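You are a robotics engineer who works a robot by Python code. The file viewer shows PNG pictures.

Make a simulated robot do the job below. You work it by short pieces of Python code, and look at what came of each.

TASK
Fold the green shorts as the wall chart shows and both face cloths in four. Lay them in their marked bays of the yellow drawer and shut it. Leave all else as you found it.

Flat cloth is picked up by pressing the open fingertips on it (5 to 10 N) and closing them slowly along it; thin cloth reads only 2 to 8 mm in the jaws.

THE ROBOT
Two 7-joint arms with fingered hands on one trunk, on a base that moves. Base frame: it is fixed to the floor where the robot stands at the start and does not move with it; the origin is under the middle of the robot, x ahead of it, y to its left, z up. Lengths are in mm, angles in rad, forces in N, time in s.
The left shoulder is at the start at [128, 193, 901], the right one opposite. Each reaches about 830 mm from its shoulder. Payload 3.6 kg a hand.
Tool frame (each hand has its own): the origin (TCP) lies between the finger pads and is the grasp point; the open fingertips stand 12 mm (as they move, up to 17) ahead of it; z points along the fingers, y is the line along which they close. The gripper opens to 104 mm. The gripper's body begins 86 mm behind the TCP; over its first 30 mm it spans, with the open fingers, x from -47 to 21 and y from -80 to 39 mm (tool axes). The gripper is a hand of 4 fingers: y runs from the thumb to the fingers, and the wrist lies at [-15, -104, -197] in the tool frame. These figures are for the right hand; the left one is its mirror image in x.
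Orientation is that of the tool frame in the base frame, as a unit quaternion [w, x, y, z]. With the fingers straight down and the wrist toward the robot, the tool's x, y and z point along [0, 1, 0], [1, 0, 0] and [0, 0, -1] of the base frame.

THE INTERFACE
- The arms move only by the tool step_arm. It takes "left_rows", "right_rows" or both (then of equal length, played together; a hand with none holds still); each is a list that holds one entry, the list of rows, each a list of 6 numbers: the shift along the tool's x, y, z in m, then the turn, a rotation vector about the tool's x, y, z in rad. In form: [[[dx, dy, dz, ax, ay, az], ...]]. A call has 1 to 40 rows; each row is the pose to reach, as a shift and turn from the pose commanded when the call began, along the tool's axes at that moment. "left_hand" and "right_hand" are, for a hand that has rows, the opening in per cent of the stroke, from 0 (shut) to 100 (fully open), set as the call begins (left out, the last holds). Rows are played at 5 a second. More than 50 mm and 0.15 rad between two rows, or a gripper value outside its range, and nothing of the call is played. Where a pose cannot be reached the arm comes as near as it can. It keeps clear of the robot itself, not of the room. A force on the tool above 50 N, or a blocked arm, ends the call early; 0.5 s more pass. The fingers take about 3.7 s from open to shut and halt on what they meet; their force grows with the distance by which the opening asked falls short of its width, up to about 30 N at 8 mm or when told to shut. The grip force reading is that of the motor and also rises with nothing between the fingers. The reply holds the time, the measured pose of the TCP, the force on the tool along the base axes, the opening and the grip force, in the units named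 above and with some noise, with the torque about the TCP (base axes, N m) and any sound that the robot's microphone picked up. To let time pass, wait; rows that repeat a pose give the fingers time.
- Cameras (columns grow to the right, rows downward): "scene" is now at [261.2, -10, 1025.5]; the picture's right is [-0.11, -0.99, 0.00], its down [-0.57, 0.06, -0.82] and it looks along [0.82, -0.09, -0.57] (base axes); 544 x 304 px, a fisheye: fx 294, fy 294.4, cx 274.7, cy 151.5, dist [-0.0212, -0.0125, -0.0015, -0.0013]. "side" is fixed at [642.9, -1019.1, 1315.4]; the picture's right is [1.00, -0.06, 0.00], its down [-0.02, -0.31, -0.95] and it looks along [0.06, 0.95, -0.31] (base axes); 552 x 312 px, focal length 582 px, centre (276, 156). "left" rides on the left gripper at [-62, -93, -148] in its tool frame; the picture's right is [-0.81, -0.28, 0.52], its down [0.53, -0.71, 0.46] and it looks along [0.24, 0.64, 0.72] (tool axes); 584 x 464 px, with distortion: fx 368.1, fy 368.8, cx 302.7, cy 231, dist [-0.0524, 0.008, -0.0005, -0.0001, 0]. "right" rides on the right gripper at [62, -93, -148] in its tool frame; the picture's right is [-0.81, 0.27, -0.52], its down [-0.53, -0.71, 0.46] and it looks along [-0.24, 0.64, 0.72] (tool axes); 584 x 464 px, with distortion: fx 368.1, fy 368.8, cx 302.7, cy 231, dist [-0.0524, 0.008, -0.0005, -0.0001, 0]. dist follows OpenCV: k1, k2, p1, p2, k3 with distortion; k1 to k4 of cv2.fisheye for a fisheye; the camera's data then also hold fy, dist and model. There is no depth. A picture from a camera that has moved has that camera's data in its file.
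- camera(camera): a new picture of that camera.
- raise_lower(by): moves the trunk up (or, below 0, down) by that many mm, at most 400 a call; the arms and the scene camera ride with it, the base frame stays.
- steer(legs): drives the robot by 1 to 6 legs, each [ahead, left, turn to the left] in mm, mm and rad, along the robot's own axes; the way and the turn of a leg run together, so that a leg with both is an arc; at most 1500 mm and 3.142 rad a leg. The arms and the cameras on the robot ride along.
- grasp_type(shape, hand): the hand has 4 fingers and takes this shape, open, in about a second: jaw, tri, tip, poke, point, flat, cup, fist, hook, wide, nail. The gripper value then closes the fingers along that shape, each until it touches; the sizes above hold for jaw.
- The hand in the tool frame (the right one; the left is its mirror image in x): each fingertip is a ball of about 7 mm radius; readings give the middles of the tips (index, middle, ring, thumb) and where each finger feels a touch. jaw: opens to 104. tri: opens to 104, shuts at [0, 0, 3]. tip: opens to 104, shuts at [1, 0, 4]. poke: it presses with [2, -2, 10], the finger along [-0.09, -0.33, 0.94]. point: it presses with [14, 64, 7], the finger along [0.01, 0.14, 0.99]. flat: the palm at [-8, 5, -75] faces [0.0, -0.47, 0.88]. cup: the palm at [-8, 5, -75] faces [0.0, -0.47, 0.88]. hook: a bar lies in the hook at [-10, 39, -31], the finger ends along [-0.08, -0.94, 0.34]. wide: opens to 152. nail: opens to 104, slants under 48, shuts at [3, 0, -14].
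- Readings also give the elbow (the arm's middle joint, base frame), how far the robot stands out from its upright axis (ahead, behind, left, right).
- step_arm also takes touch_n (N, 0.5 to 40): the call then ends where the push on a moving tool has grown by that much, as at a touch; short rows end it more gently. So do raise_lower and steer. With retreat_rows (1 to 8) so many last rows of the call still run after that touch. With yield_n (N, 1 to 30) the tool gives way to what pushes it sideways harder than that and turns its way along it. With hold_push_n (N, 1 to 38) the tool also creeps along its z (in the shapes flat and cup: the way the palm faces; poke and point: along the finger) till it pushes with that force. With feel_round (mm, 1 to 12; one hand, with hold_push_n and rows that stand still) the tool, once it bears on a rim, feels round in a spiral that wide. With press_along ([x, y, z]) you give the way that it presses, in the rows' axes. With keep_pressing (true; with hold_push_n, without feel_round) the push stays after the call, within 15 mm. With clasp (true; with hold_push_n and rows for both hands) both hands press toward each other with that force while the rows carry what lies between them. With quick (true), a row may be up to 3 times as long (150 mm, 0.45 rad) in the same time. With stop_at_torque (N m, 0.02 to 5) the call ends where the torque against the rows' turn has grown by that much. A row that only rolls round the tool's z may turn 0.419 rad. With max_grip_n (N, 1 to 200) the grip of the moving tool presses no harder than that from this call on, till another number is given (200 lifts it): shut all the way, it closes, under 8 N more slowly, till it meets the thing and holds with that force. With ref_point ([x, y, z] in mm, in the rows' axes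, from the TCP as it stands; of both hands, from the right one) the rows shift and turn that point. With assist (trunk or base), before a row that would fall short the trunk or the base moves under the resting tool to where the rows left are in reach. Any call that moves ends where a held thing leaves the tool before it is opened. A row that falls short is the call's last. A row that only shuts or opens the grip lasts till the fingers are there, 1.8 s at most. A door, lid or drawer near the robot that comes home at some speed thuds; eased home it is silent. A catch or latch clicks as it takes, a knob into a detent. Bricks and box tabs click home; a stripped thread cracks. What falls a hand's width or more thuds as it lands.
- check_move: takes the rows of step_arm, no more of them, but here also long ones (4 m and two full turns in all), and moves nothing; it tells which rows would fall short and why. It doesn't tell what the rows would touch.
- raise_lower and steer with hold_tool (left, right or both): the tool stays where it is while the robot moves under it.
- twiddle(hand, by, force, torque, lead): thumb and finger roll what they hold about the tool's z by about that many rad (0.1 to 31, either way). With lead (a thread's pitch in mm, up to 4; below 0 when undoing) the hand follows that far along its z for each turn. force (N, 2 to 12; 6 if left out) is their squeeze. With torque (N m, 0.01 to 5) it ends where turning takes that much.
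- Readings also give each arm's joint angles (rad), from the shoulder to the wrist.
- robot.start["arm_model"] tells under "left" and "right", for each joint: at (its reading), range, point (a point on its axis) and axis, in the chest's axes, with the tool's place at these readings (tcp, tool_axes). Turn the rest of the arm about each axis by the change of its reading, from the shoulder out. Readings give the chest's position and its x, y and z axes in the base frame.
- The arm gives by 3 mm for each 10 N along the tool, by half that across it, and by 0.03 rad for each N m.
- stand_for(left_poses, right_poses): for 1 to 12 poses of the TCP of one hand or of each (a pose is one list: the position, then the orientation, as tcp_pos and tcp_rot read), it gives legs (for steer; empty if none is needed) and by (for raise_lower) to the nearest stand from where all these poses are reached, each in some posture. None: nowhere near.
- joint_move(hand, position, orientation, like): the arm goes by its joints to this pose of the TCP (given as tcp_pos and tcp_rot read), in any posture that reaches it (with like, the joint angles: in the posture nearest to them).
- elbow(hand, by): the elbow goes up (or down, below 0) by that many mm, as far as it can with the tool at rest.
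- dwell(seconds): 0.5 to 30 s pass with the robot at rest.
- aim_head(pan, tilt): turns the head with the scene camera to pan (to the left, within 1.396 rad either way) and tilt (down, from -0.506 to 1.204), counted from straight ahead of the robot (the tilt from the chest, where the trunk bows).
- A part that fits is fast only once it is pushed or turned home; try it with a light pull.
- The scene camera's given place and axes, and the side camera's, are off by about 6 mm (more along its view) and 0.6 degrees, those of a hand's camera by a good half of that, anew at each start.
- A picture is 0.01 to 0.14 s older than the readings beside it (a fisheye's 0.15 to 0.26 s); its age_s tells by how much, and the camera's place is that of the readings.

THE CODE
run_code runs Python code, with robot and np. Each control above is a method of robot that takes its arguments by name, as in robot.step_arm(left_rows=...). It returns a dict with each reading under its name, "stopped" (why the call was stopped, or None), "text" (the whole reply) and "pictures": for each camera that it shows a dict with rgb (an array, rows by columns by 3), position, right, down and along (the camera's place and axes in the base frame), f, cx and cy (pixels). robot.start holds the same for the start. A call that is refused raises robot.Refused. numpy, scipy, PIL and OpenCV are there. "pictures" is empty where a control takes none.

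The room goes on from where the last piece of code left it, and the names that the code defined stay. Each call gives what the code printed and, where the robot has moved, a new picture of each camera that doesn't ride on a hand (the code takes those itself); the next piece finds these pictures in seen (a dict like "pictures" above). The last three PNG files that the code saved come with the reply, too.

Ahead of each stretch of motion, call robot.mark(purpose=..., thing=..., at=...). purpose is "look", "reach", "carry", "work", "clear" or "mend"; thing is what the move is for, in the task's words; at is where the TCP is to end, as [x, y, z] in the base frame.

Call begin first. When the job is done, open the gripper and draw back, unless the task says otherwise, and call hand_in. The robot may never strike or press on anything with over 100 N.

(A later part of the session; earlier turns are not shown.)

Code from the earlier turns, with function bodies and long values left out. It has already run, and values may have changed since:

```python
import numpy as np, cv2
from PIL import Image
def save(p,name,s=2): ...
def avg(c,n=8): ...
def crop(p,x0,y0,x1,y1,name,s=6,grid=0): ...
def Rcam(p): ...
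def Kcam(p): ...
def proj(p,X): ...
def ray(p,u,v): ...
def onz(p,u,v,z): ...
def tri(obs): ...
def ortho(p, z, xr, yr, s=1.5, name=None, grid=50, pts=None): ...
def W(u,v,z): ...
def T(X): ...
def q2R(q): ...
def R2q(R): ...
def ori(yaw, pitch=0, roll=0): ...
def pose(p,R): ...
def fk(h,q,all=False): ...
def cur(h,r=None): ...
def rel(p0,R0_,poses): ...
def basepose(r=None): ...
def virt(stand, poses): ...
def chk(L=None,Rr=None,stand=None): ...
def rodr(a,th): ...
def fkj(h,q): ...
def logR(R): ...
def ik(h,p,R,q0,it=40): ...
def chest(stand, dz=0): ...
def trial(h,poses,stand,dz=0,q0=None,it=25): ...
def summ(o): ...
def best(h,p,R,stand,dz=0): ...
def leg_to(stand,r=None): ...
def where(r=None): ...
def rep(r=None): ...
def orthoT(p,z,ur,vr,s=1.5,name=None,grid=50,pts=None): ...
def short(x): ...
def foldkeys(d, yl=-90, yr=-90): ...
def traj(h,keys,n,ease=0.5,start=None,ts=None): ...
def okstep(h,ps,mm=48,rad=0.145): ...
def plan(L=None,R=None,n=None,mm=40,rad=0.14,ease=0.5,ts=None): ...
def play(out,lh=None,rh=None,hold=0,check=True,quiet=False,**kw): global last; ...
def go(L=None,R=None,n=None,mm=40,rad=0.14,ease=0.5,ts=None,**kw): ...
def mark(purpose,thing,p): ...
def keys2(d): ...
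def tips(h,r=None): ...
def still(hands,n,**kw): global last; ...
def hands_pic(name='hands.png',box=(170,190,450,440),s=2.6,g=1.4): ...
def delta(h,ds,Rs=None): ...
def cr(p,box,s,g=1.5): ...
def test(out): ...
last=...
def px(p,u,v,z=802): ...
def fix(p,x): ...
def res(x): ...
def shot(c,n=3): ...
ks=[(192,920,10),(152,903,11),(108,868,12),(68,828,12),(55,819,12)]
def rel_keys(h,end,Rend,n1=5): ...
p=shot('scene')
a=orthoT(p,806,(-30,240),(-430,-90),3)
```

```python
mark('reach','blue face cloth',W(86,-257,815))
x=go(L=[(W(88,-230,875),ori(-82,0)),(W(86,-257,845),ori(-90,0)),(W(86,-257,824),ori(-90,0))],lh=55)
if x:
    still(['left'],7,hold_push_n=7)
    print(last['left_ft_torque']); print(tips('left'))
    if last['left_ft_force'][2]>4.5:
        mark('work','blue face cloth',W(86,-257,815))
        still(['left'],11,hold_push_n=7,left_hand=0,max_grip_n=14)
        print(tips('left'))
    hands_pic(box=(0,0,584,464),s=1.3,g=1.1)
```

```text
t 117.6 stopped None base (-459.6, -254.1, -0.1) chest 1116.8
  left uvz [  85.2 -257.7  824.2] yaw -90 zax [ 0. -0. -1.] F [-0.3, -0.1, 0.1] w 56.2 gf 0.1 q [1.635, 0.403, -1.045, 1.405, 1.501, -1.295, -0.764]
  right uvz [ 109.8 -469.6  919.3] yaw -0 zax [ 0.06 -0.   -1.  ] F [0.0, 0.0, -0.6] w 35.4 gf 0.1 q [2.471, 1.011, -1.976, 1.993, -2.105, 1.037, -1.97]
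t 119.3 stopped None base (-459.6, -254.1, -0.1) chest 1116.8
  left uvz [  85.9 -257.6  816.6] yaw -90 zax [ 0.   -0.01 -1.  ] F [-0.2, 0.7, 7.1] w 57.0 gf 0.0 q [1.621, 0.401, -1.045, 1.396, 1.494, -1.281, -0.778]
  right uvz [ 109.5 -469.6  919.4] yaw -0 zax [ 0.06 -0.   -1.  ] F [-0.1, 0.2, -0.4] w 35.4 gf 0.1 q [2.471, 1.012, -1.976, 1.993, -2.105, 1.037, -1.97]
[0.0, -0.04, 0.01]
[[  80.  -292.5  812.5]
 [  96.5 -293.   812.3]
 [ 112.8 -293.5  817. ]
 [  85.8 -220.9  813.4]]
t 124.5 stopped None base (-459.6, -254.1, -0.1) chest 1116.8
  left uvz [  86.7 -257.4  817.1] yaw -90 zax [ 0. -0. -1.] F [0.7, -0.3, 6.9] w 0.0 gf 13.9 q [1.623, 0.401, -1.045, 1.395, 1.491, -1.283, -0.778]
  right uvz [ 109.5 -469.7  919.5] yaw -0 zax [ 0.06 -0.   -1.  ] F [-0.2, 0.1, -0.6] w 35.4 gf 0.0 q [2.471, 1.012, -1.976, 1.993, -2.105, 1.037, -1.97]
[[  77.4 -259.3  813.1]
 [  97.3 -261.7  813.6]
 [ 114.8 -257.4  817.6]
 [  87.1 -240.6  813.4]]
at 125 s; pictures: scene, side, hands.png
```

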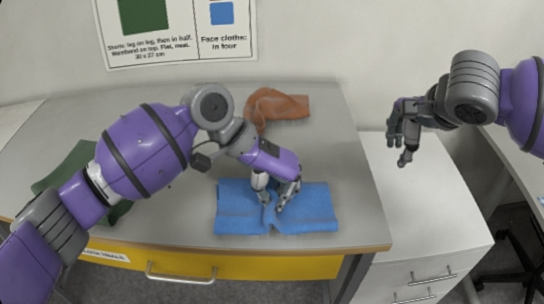

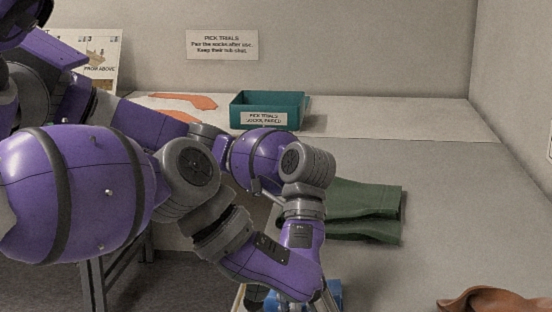

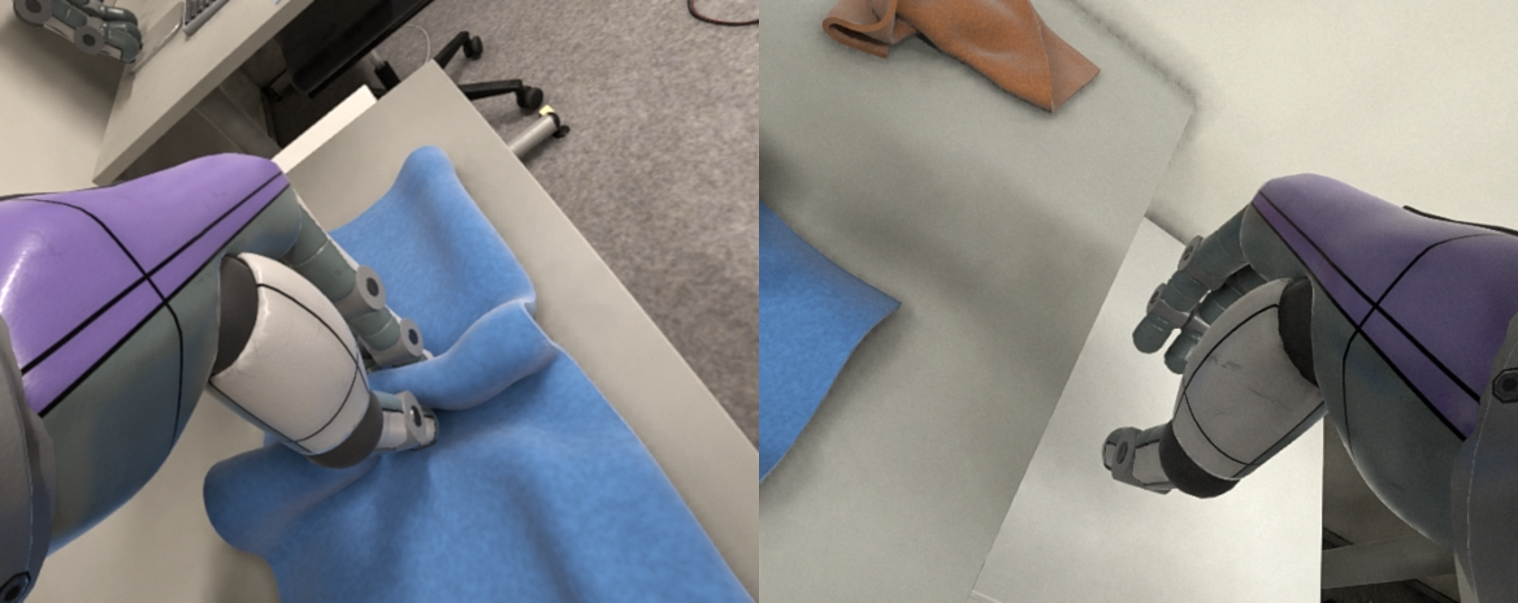

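```python
mark('work','blue face cloth',W(205,-82,950))
x=go(L=[(W(88,-255,880),ori(-90,0)),(W(105,-235,940),ori(-78,2)),(W(170,-140,955),ori(-30,6)),(W(205,-82,952),ori(0,10))],n=20,ts=[0,0.16,0.33,0.7,1])
hands_pic(box=(0,0,584,464),s=1.3,g=1.1)
p=shot('scene'); d=shot('side'); Image.fromarray(np.hstack([cr(p,(130,80,270,200),5,1.2),cr(d,(300,170,440,290),5,1.3)])).save('z.png')
```

```text
t 129.0 stopped None base (-459.6, -254.1, -0.1) chest 1116.9
  left uvz [204.4 -81.7 947.5] yaw -0 zax [ 0.17  0.   -0.99] F [-0.4, -0.3, -0.5] w 0.0 gf 13.9 q [1.751, 0.675, -0.955, 1.667, 0.698, -1.372, 0.782]
  right uvz [ 109.8 -469.7  919.2] yaw -0 zax [ 0.06 -0.   -1.  ] F [-0.4, 0.2, -0.8] w 35.4 gf 0.1 q [2.471, 1.011, -1.976, 1.993, -2.105, 1.037, -1.97]
at 130 s; pictures: scene, side, hands.png, z.png
```

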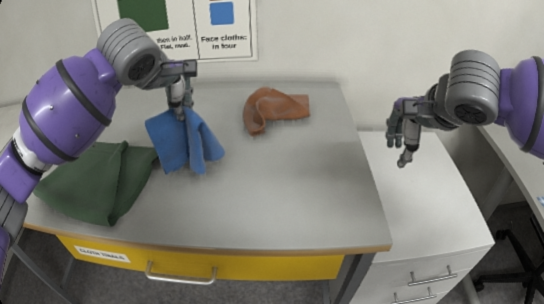

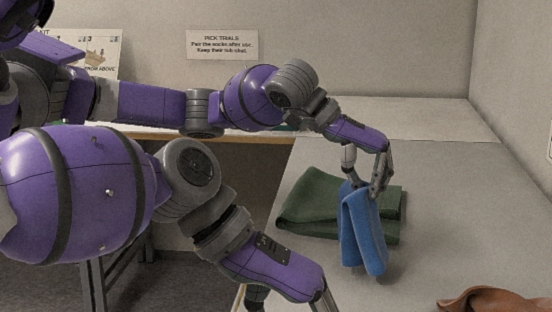

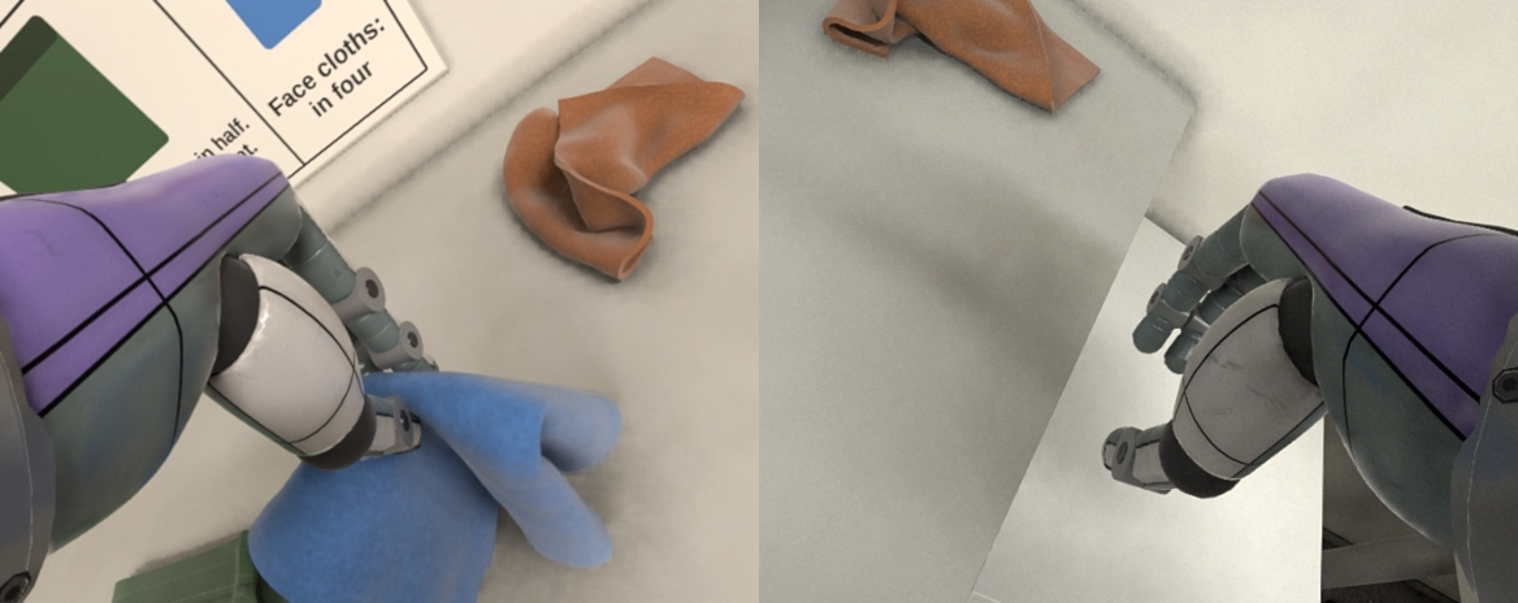

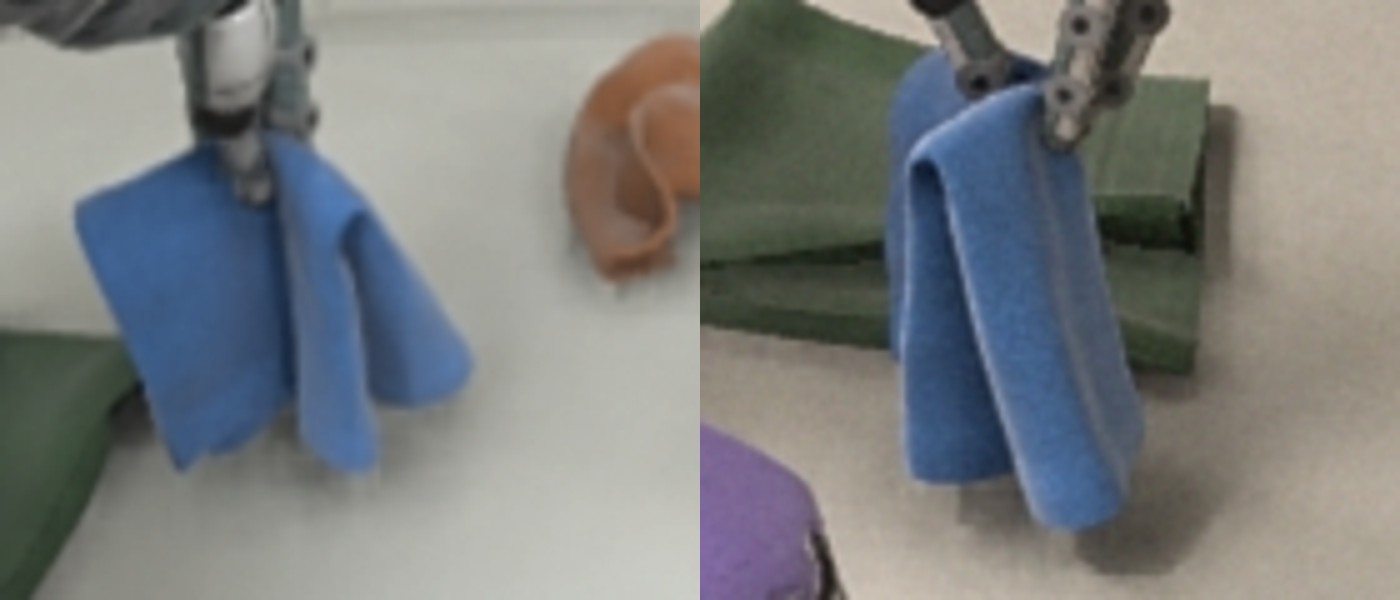

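```python
p=shot('scene'); d=shot('side'); l=shot('left')
Image.fromarray(np.hstack([cr(p,(130,80,270,200),5,1.2),cr(d,(300,170,440,290),5,1.3)])).save('z.png')
save(l,'left.png',2)
for nm,o in (('near right bottom',[(p,200,173),(d,346,265),(l,590/1.3,560/1.3)]),('far right bottom',[(p,222,155),(d,374,274),(l,612/1.3,420/1.3)]),('right top',[(p,201,122),(d,344,201),(l,541/1.3,430/1.3)]),('left top',[(p,146,121),(d,340,190),(l,255/1.3,530/1.3)])):
    x=tri(o); print(nm,T(x[0]),x[1])
print(tips('left'))
```

```text
near right bottom [165.7 -96.6 816.3] [2.0, 2.1, 3.6]
far right bottom [ 214.3 -139.4  826.2] [1.0, 0.7, 0.7]
right top [ 160.6 -122.8  947.6] [1.3, 1.0, 0.4]
left top [164.8 -15.6 943.1] [9.3, 22.3, 14.0]
[[204.8 -90.7 944.6]
 [210.2 -70.5 943.4]
 [205.2 -53.9 947.3]
 [190.1 -76.8 942.1]]
at 130 s; pictures: z.png, left.png
```

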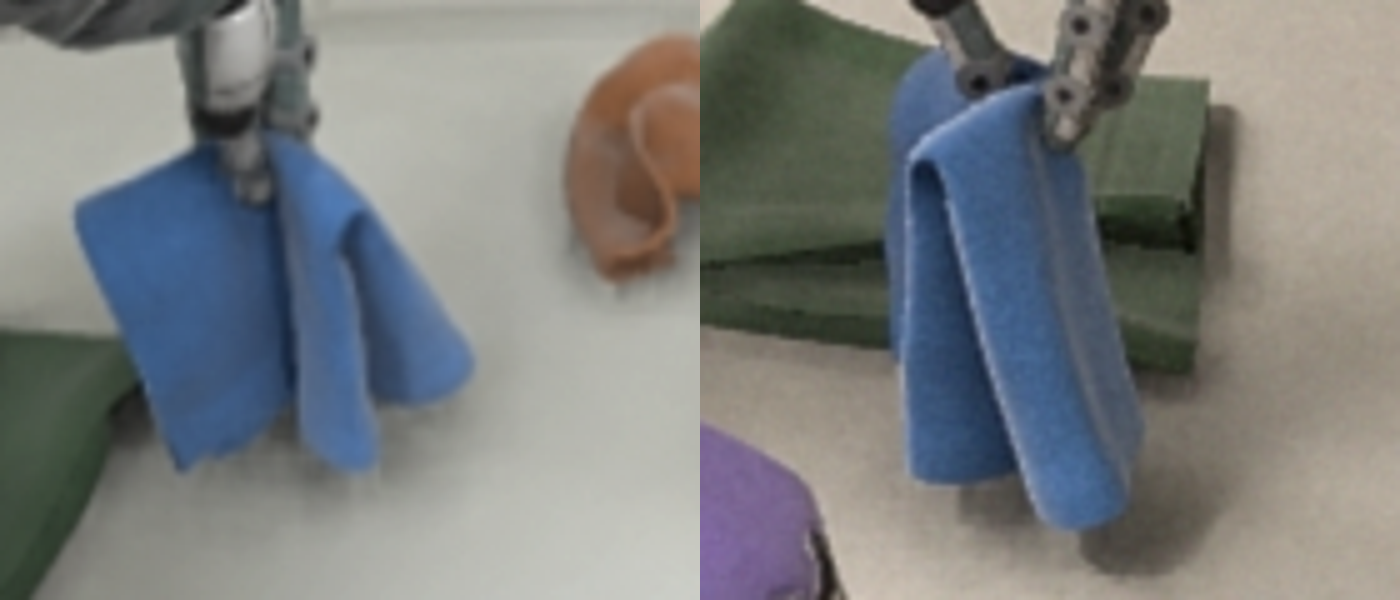

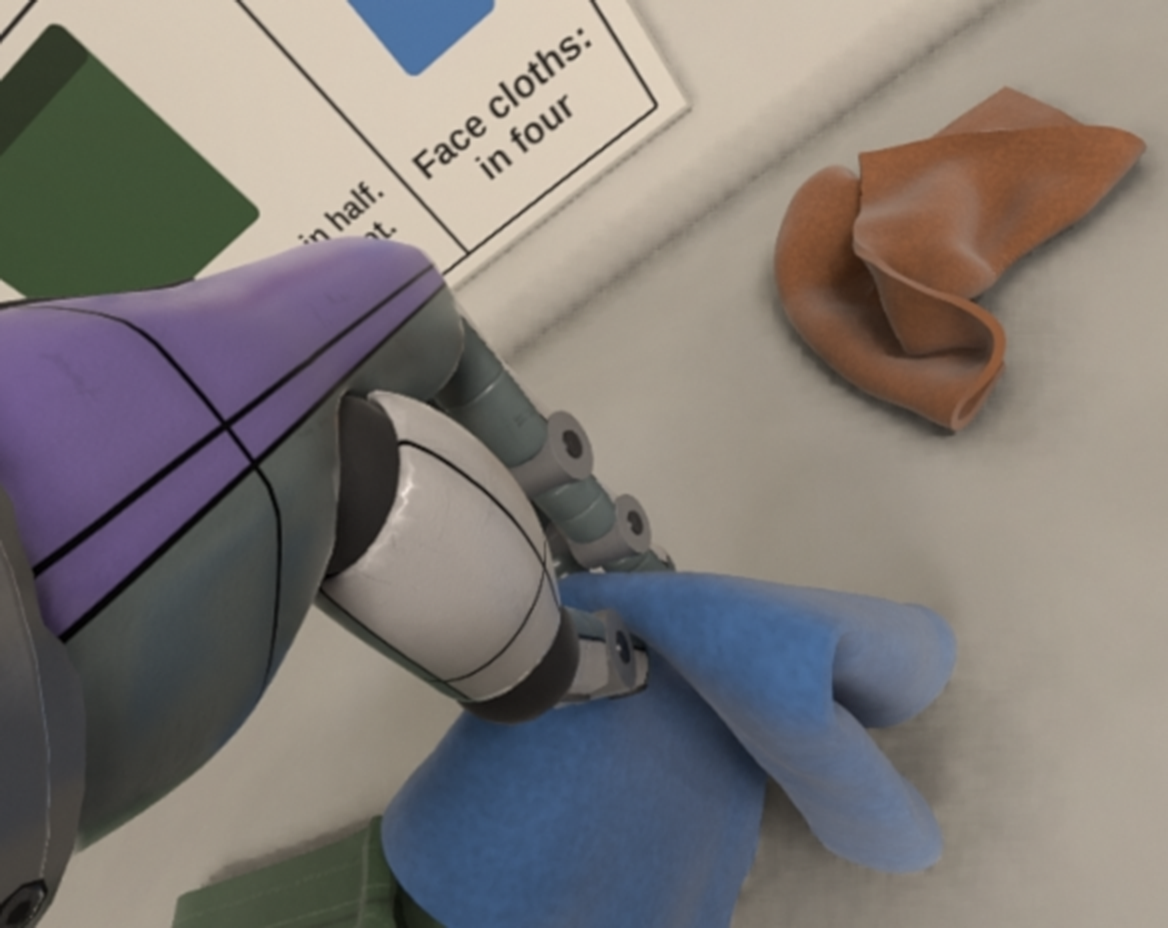

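```python
mark('work','blue face cloth',W(186,-80,823))
a=traj('left',[(W(48,-80,948),ori(0,2))],9,ease=0.8)
ks=[(72,930,0),(112,904,-4),(158,855,-10),(178,830,-14),(186,823,-15)]
b=traj('left',[(W(u,-80,z),ori(0,p)) for u,z,p in ks],15,ease=0.5,start=a[-1])
x=play({'left':a+b})
p=shot('scene'); d=shot('side'); l=shot('left')
Image.fromarray(np.hstack([cr(p,(110,110,250,240),5,1.2),cr(d,(260,170,400,300),5,1.3)])).save('z.png')
save(l,'left.png',1.5)
```

```text
t 135.4 stopped None base (-459.6, -254.0, -0.1) chest 1117.6
  left uvz [186.1 -80.9 823.6] yaw 0 zax [-0.26 -0.01 -0.97] F [-0.6, 0.4, 1.3] w 0.0 gf 14.0 q [1.696, 0.518, -1.005, 1.262, 0.894, -1.429, 0.592]
  right uvz [ 109.7 -469.7  919.3] yaw -0 zax [ 0.06 -0.   -1.  ] F [-0.3, 0.0, -0.5] w 35.4 gf 0.0 q [2.47, 1.011, -1.976, 1.991, -2.108, 1.035, -1.969]
at 135 s; pictures: scene, side, z.png, left.png
```

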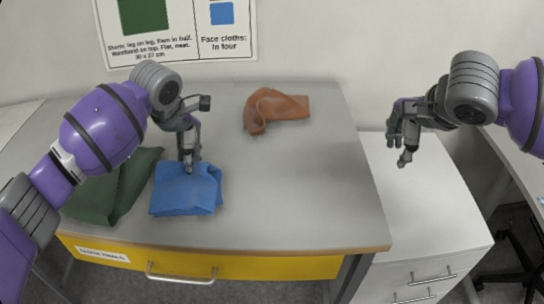

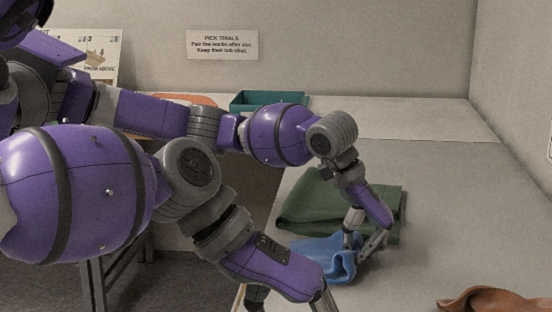

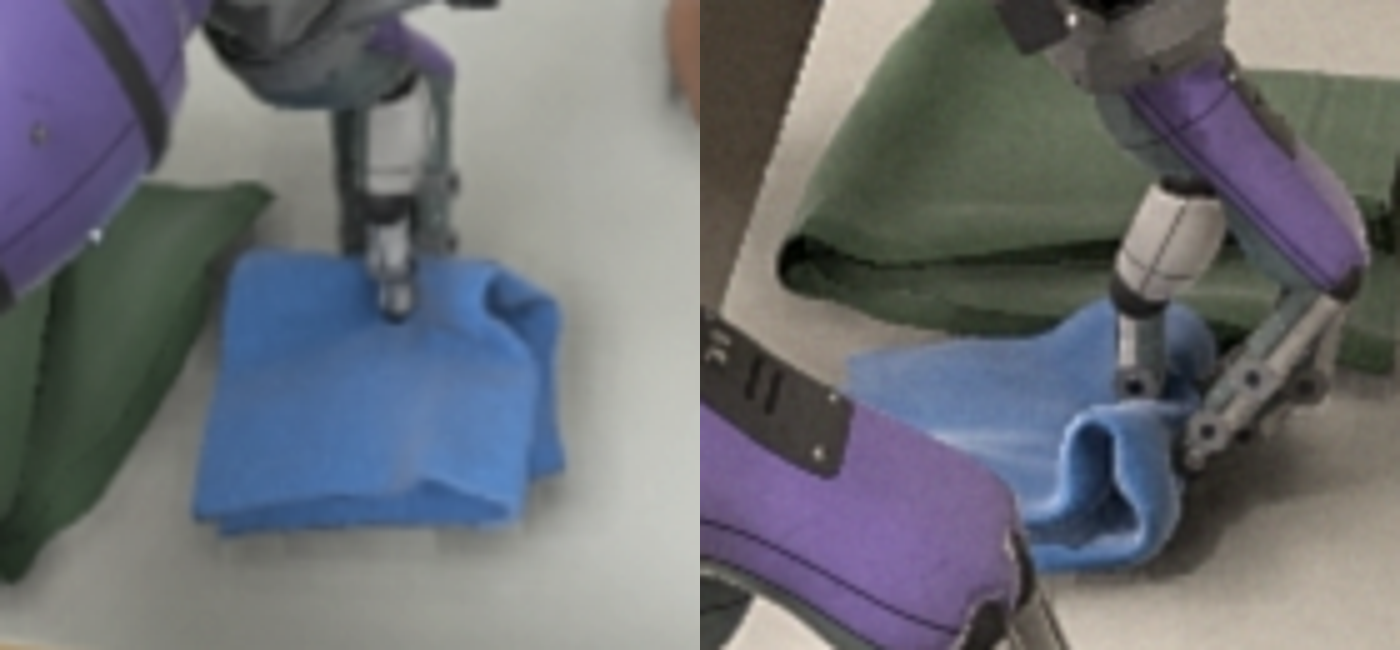

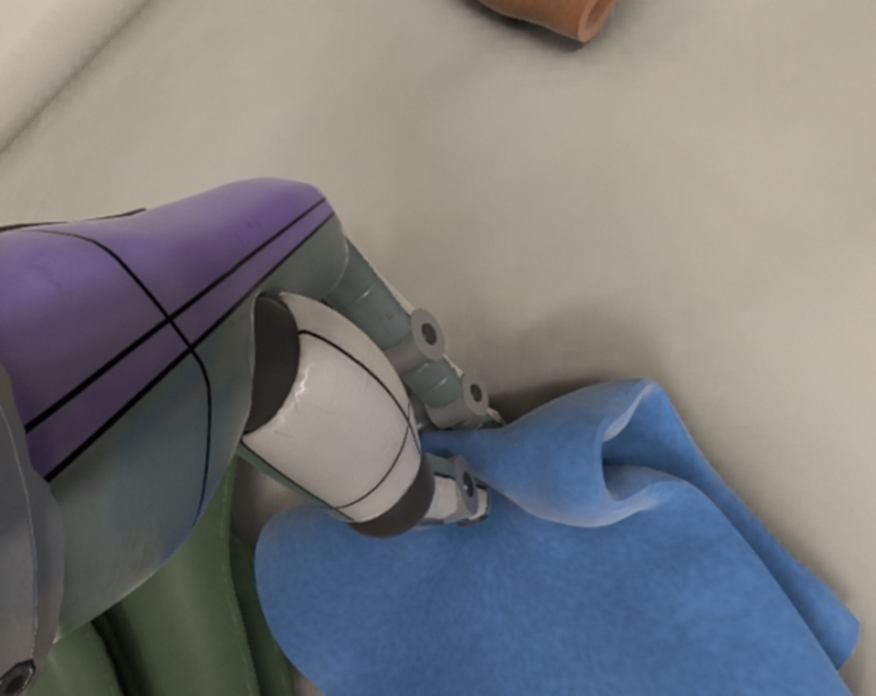

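```python
mark('clear','blue face cloth',W(250,-60,930))
p0,R_=cur('left'); t=T(p0); out=[]
for i in range(6): out.append((W(t[0]+2.6*(i+1),t[1],t[2]+1.0*(i+1)),ori(0,-15+0.5*i)))
for i in range(3): out.append((W(t[0]+15.6+8*(i+1),t[1],t[2]+6+4*(i+1)),ori(0,-12+i)))
out+=traj('left',[(W(t[0]+50,t[1]+3,t[2]+55),ori(0,-5)),(W(230,-20,935),ori(-15,2))],8,start=out[-1])
x=play({'left':out},lh=35)
p=shot('scene',5); d=shot('side'); l=shot('left'); r_=shot('right')
a=orthoT(p,812,(20,260),(-190,50),3)
Image.fromarray(np.hstack([a,cr(d,(260,180,400,324),5,1.3)])).save('z.png')
save(l,'left.png',2); save(r_,'right.png',2)
```

```text
t 139.2 stopped None base (-459.6, -254.1, -0.1) chest 1117.4
  left uvz [230.5 -19.7 934.7] yaw -15 zax [ 0.03 -0.   -1.  ] F [-0.6, 0.1, -0.1] w 36.9 gf 0.0 q [1.799, 0.679, -0.894, 1.297, 1.042, -1.262, 0.192]
  right uvz [ 109.7 -469.7  919.3] yaw -0 zax [ 0.06 -0.   -1.  ] F [-0.3, 0.0, -0.6] w 35.4 gf 0.1 q [2.47, 1.012, -1.976, 1.991, -2.107, 1.035, -1.969]
at 139 s; pictures: scene, side, z.png, left.png, right.png
```

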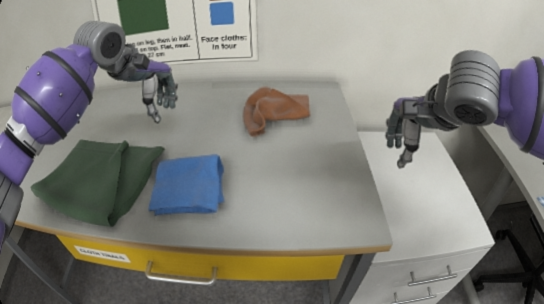

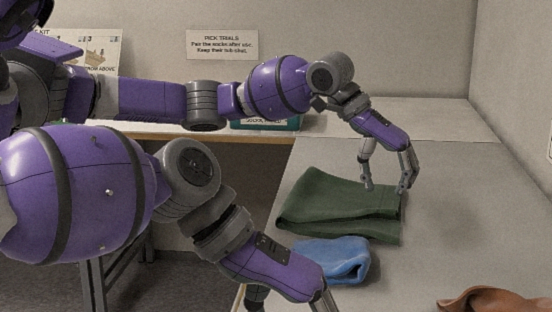

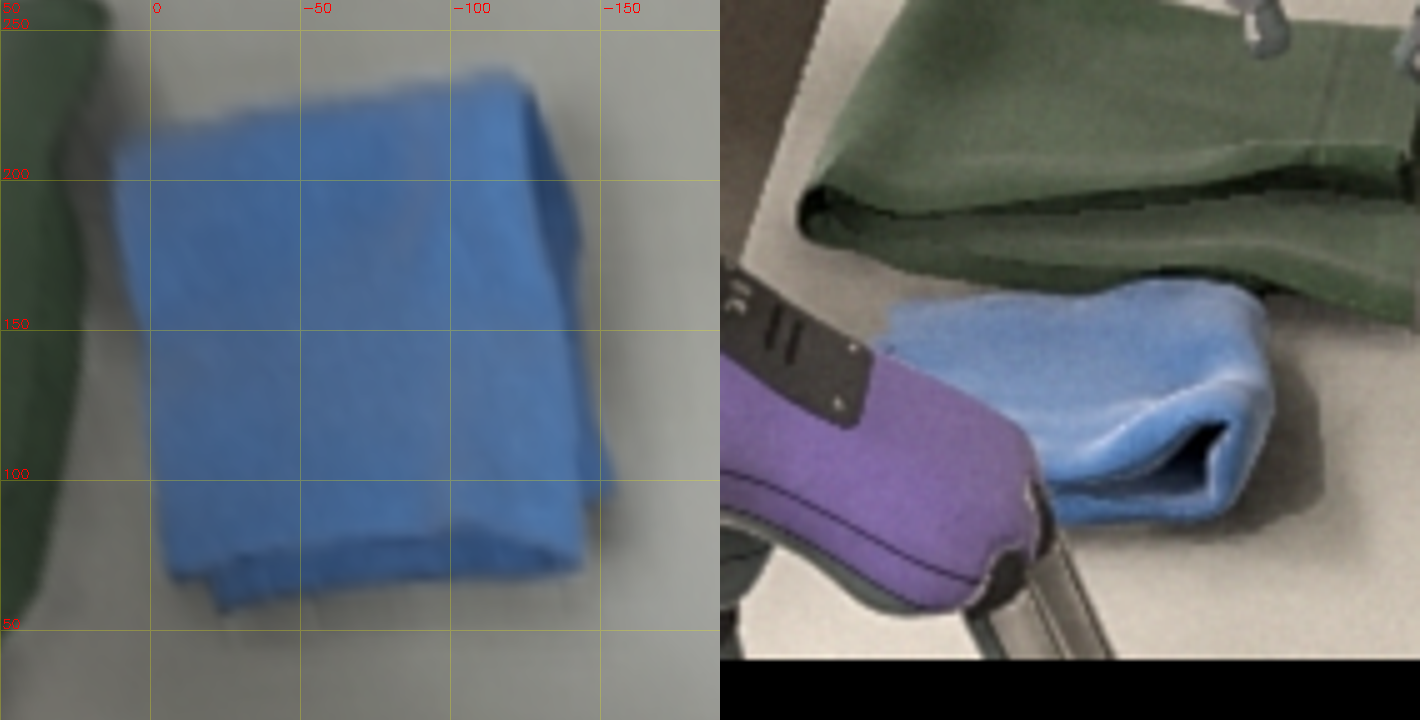

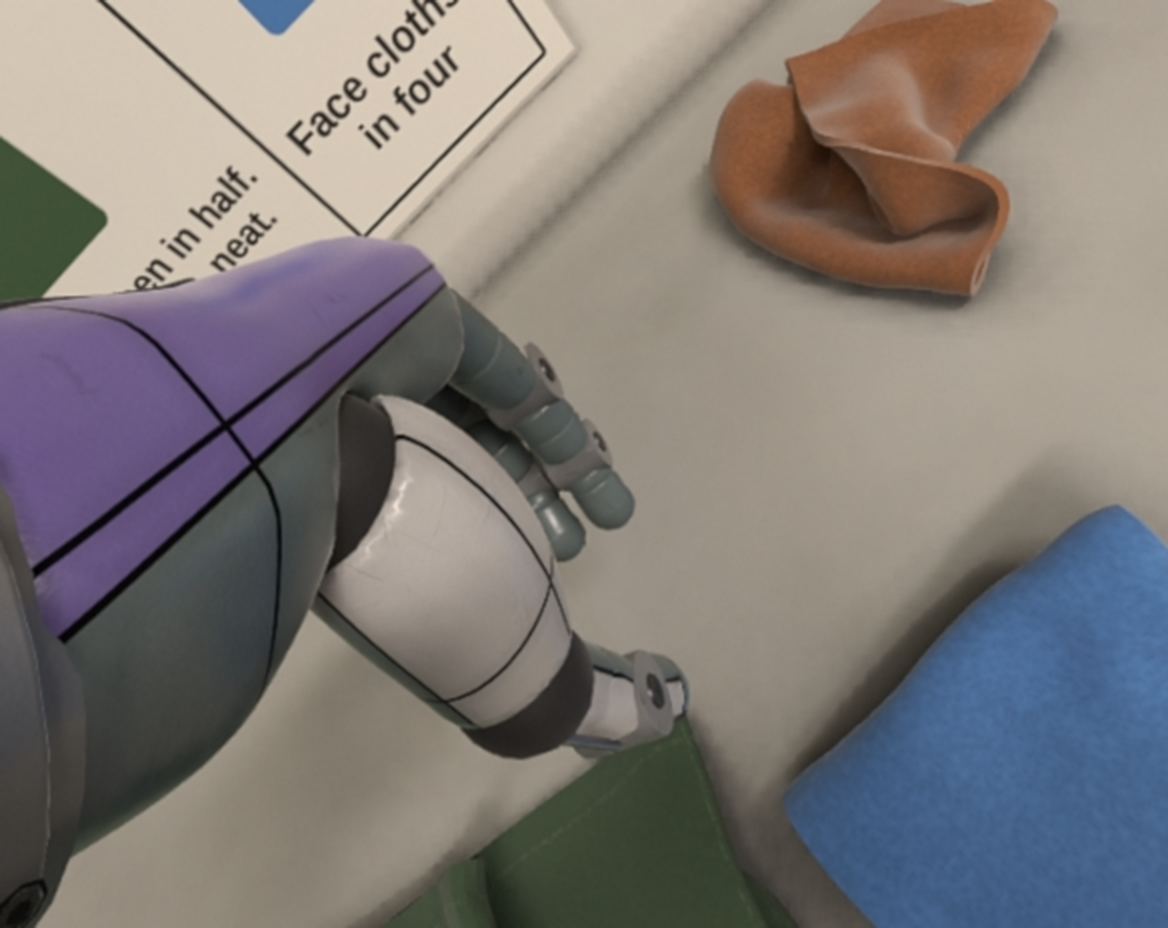

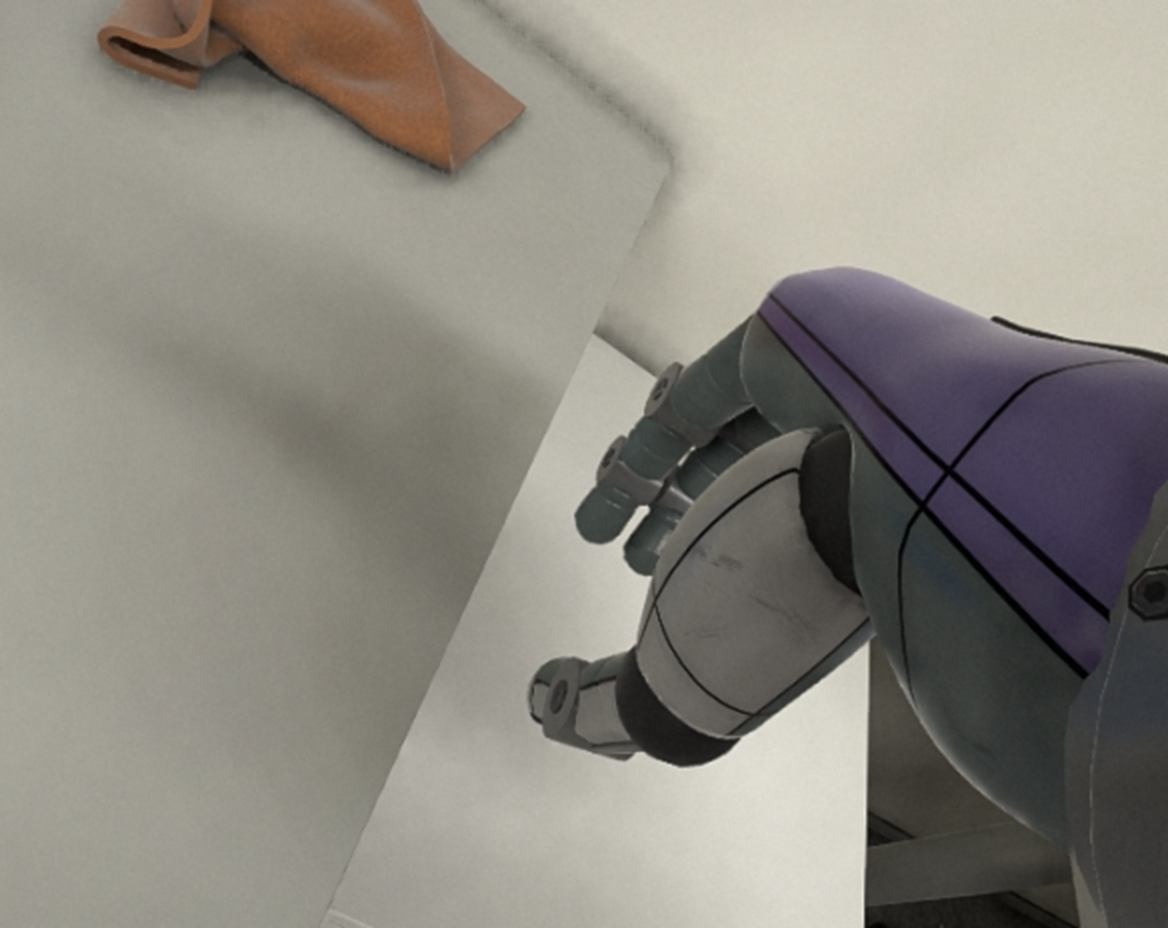

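```python
Image.fromarray(np.hstack([cr(p,(235,75,325,145),8,1.2),cr(l,(340,0,540,160),3.5,1.2)])).save('z.png')
Image.fromarray(np.hstack([orthoT(q,805,(280,620),(-440,-120),1.6) for q in (p,l,r_)])).save('o1.png')
```

```text
at 139 s; pictures: z.png, o1.png
```

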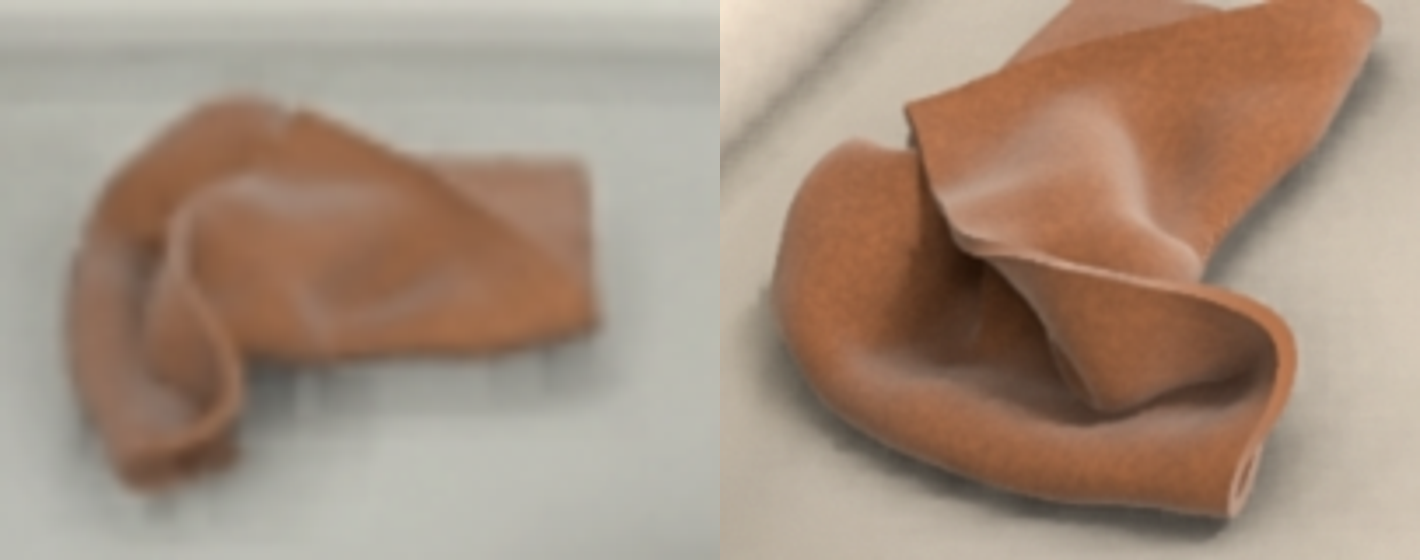

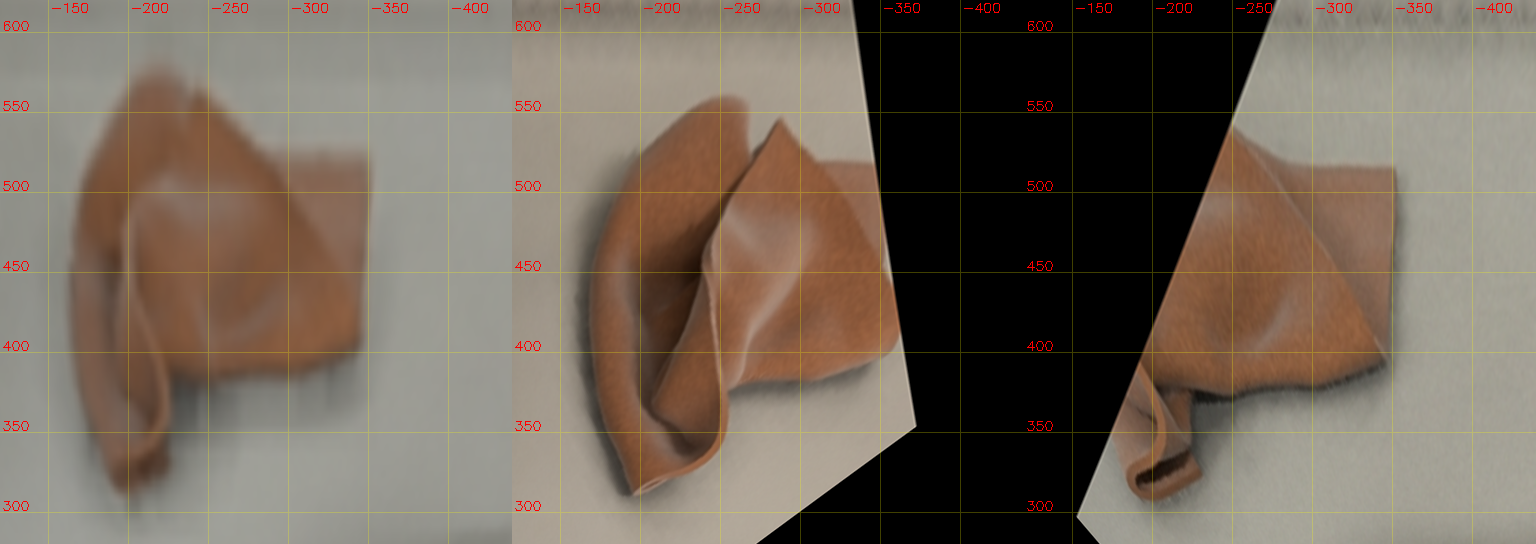

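```python
x=tri([(p,235+300/8-.5,75+107/8-.5),(l,340+(908-720)/3.5-.5,104/3.5-.5)]); print('C1',T(x[0]),x[1])
x=tri([(p,235+185/8-.5,75+212/8-.5),(l,340+(955-720)/3.5-.5,236/3.5-.5)]); print('ridge',T(x[0]),x[1])
x=tri([(p,235+592/8-.5,75+318/8-.5),(l,340+(1380-720)/3.5-.5,25/3.5-.5),(r_,453/2-.5,165/2-.5)]); print('foldpt',T(x[0]),x[1])
for st_ in [(-250,-255,0),(-200,-255,0),(-220,-230,0)]:
    for yl,yr in ((0,-45),(-20,-30),(20,-45),(0,0)):
        print(st_,yl,yr,short(chk([(W(480,-230,900),ori(yl)),(W(480,-230,840),ori(yl)),(W(400,-160,1080),ori(0,15))],None,st_))[:90],'|',short(chk(None,[(W(495,-335,900),ori(yr)),(W(495,-335,813),ori(yr)),(W(400,-400,1080),ori(0,15))],st_))[:90])
```

```text
C1 [ 465.8 -244.4  856.4] [0.3, 0.3]
ridge [ 404.5 -208.2  852.5] [2.3, 2.3]
foldpt [ 390.1 -343.8  814.7] [3.5, 0.9, 2.8]
(-250, -255, 0) 0 -45 OK | right hand would fall short: row 1, 2 (row 1: the arm is stretched; short by 3.0 mm and 0.
(-250, -255, 0) -20 -30 OK | OK
(-250, -255, 0) 20 -45 OK | right hand would fall short: row 1, 2 (row 1: the arm is stretched; short by 3.0 mm and 0.
(-250, -255, 0) 0 0 OK | OK
(-200, -255, 0) 0 -45 OK | OK
(-200, -255, 0) -20 -30 OK | OK
(-200, -255, 0) 20 -45 OK | OK
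(-200, -255, 0) 0 0 OK | OK
(-220, -230, 0) 0 -45 OK | OK
(-220, -230, 0) -20 -30 OK | OK
(-220, -230, 0) 20 -45 OK | OK
(-220, -230, 0) 0 0 OK | OK
at 139 s; pictures: scene, side
```

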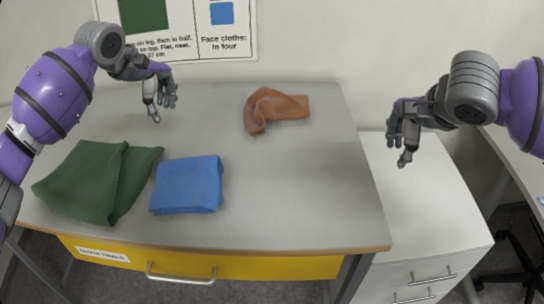

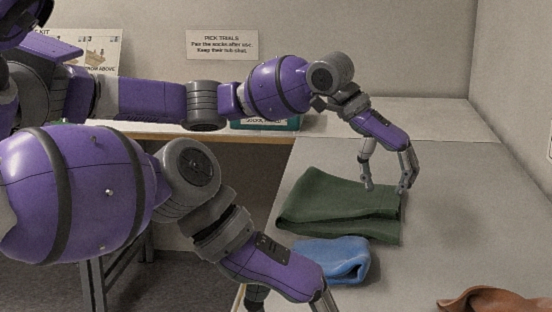

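```python
mark('reach','orange face cloth',W(360,-456,919))
last=robot.steer(legs=[leg_to((-215,-240,0))]); last=robot.aim_head(pan=-0.05,tilt=0.72); rep()
p=shot('scene',6); l=shot('left'); r_=shot('right'); d=shot('side')
Image.fromarray(cr(p,(215,95,345,205),8,1.2)).save('z.png')
save(l,'left.png',2); save(r_,'right.png',2)
```

```text
t 142.3 stopped None base (-220.7, -237.0, 0.0) chest 1117.4
  left uvz [474.3  -6.1 934.7] yaw -15 zax [ 0.03 -0.   -1.  ] F [-0.1, 0.3, 0.0] w 36.7 gf 0.0 q [1.798, 0.682, -0.894, 1.306, 1.038, -1.26, 0.197]
  right uvz [ 354.  -455.7  919.2] yaw -0 zax [ 0.06 -0.   -1.  ] F [0.4, 0.5, -0.1] w 35.4 gf 0.0 q [2.47, 1.011, -1.976, 1.991, -2.107, 1.035, -1.969]
at 142 s; pictures: scene, side, z.png, left.png, right.png
```

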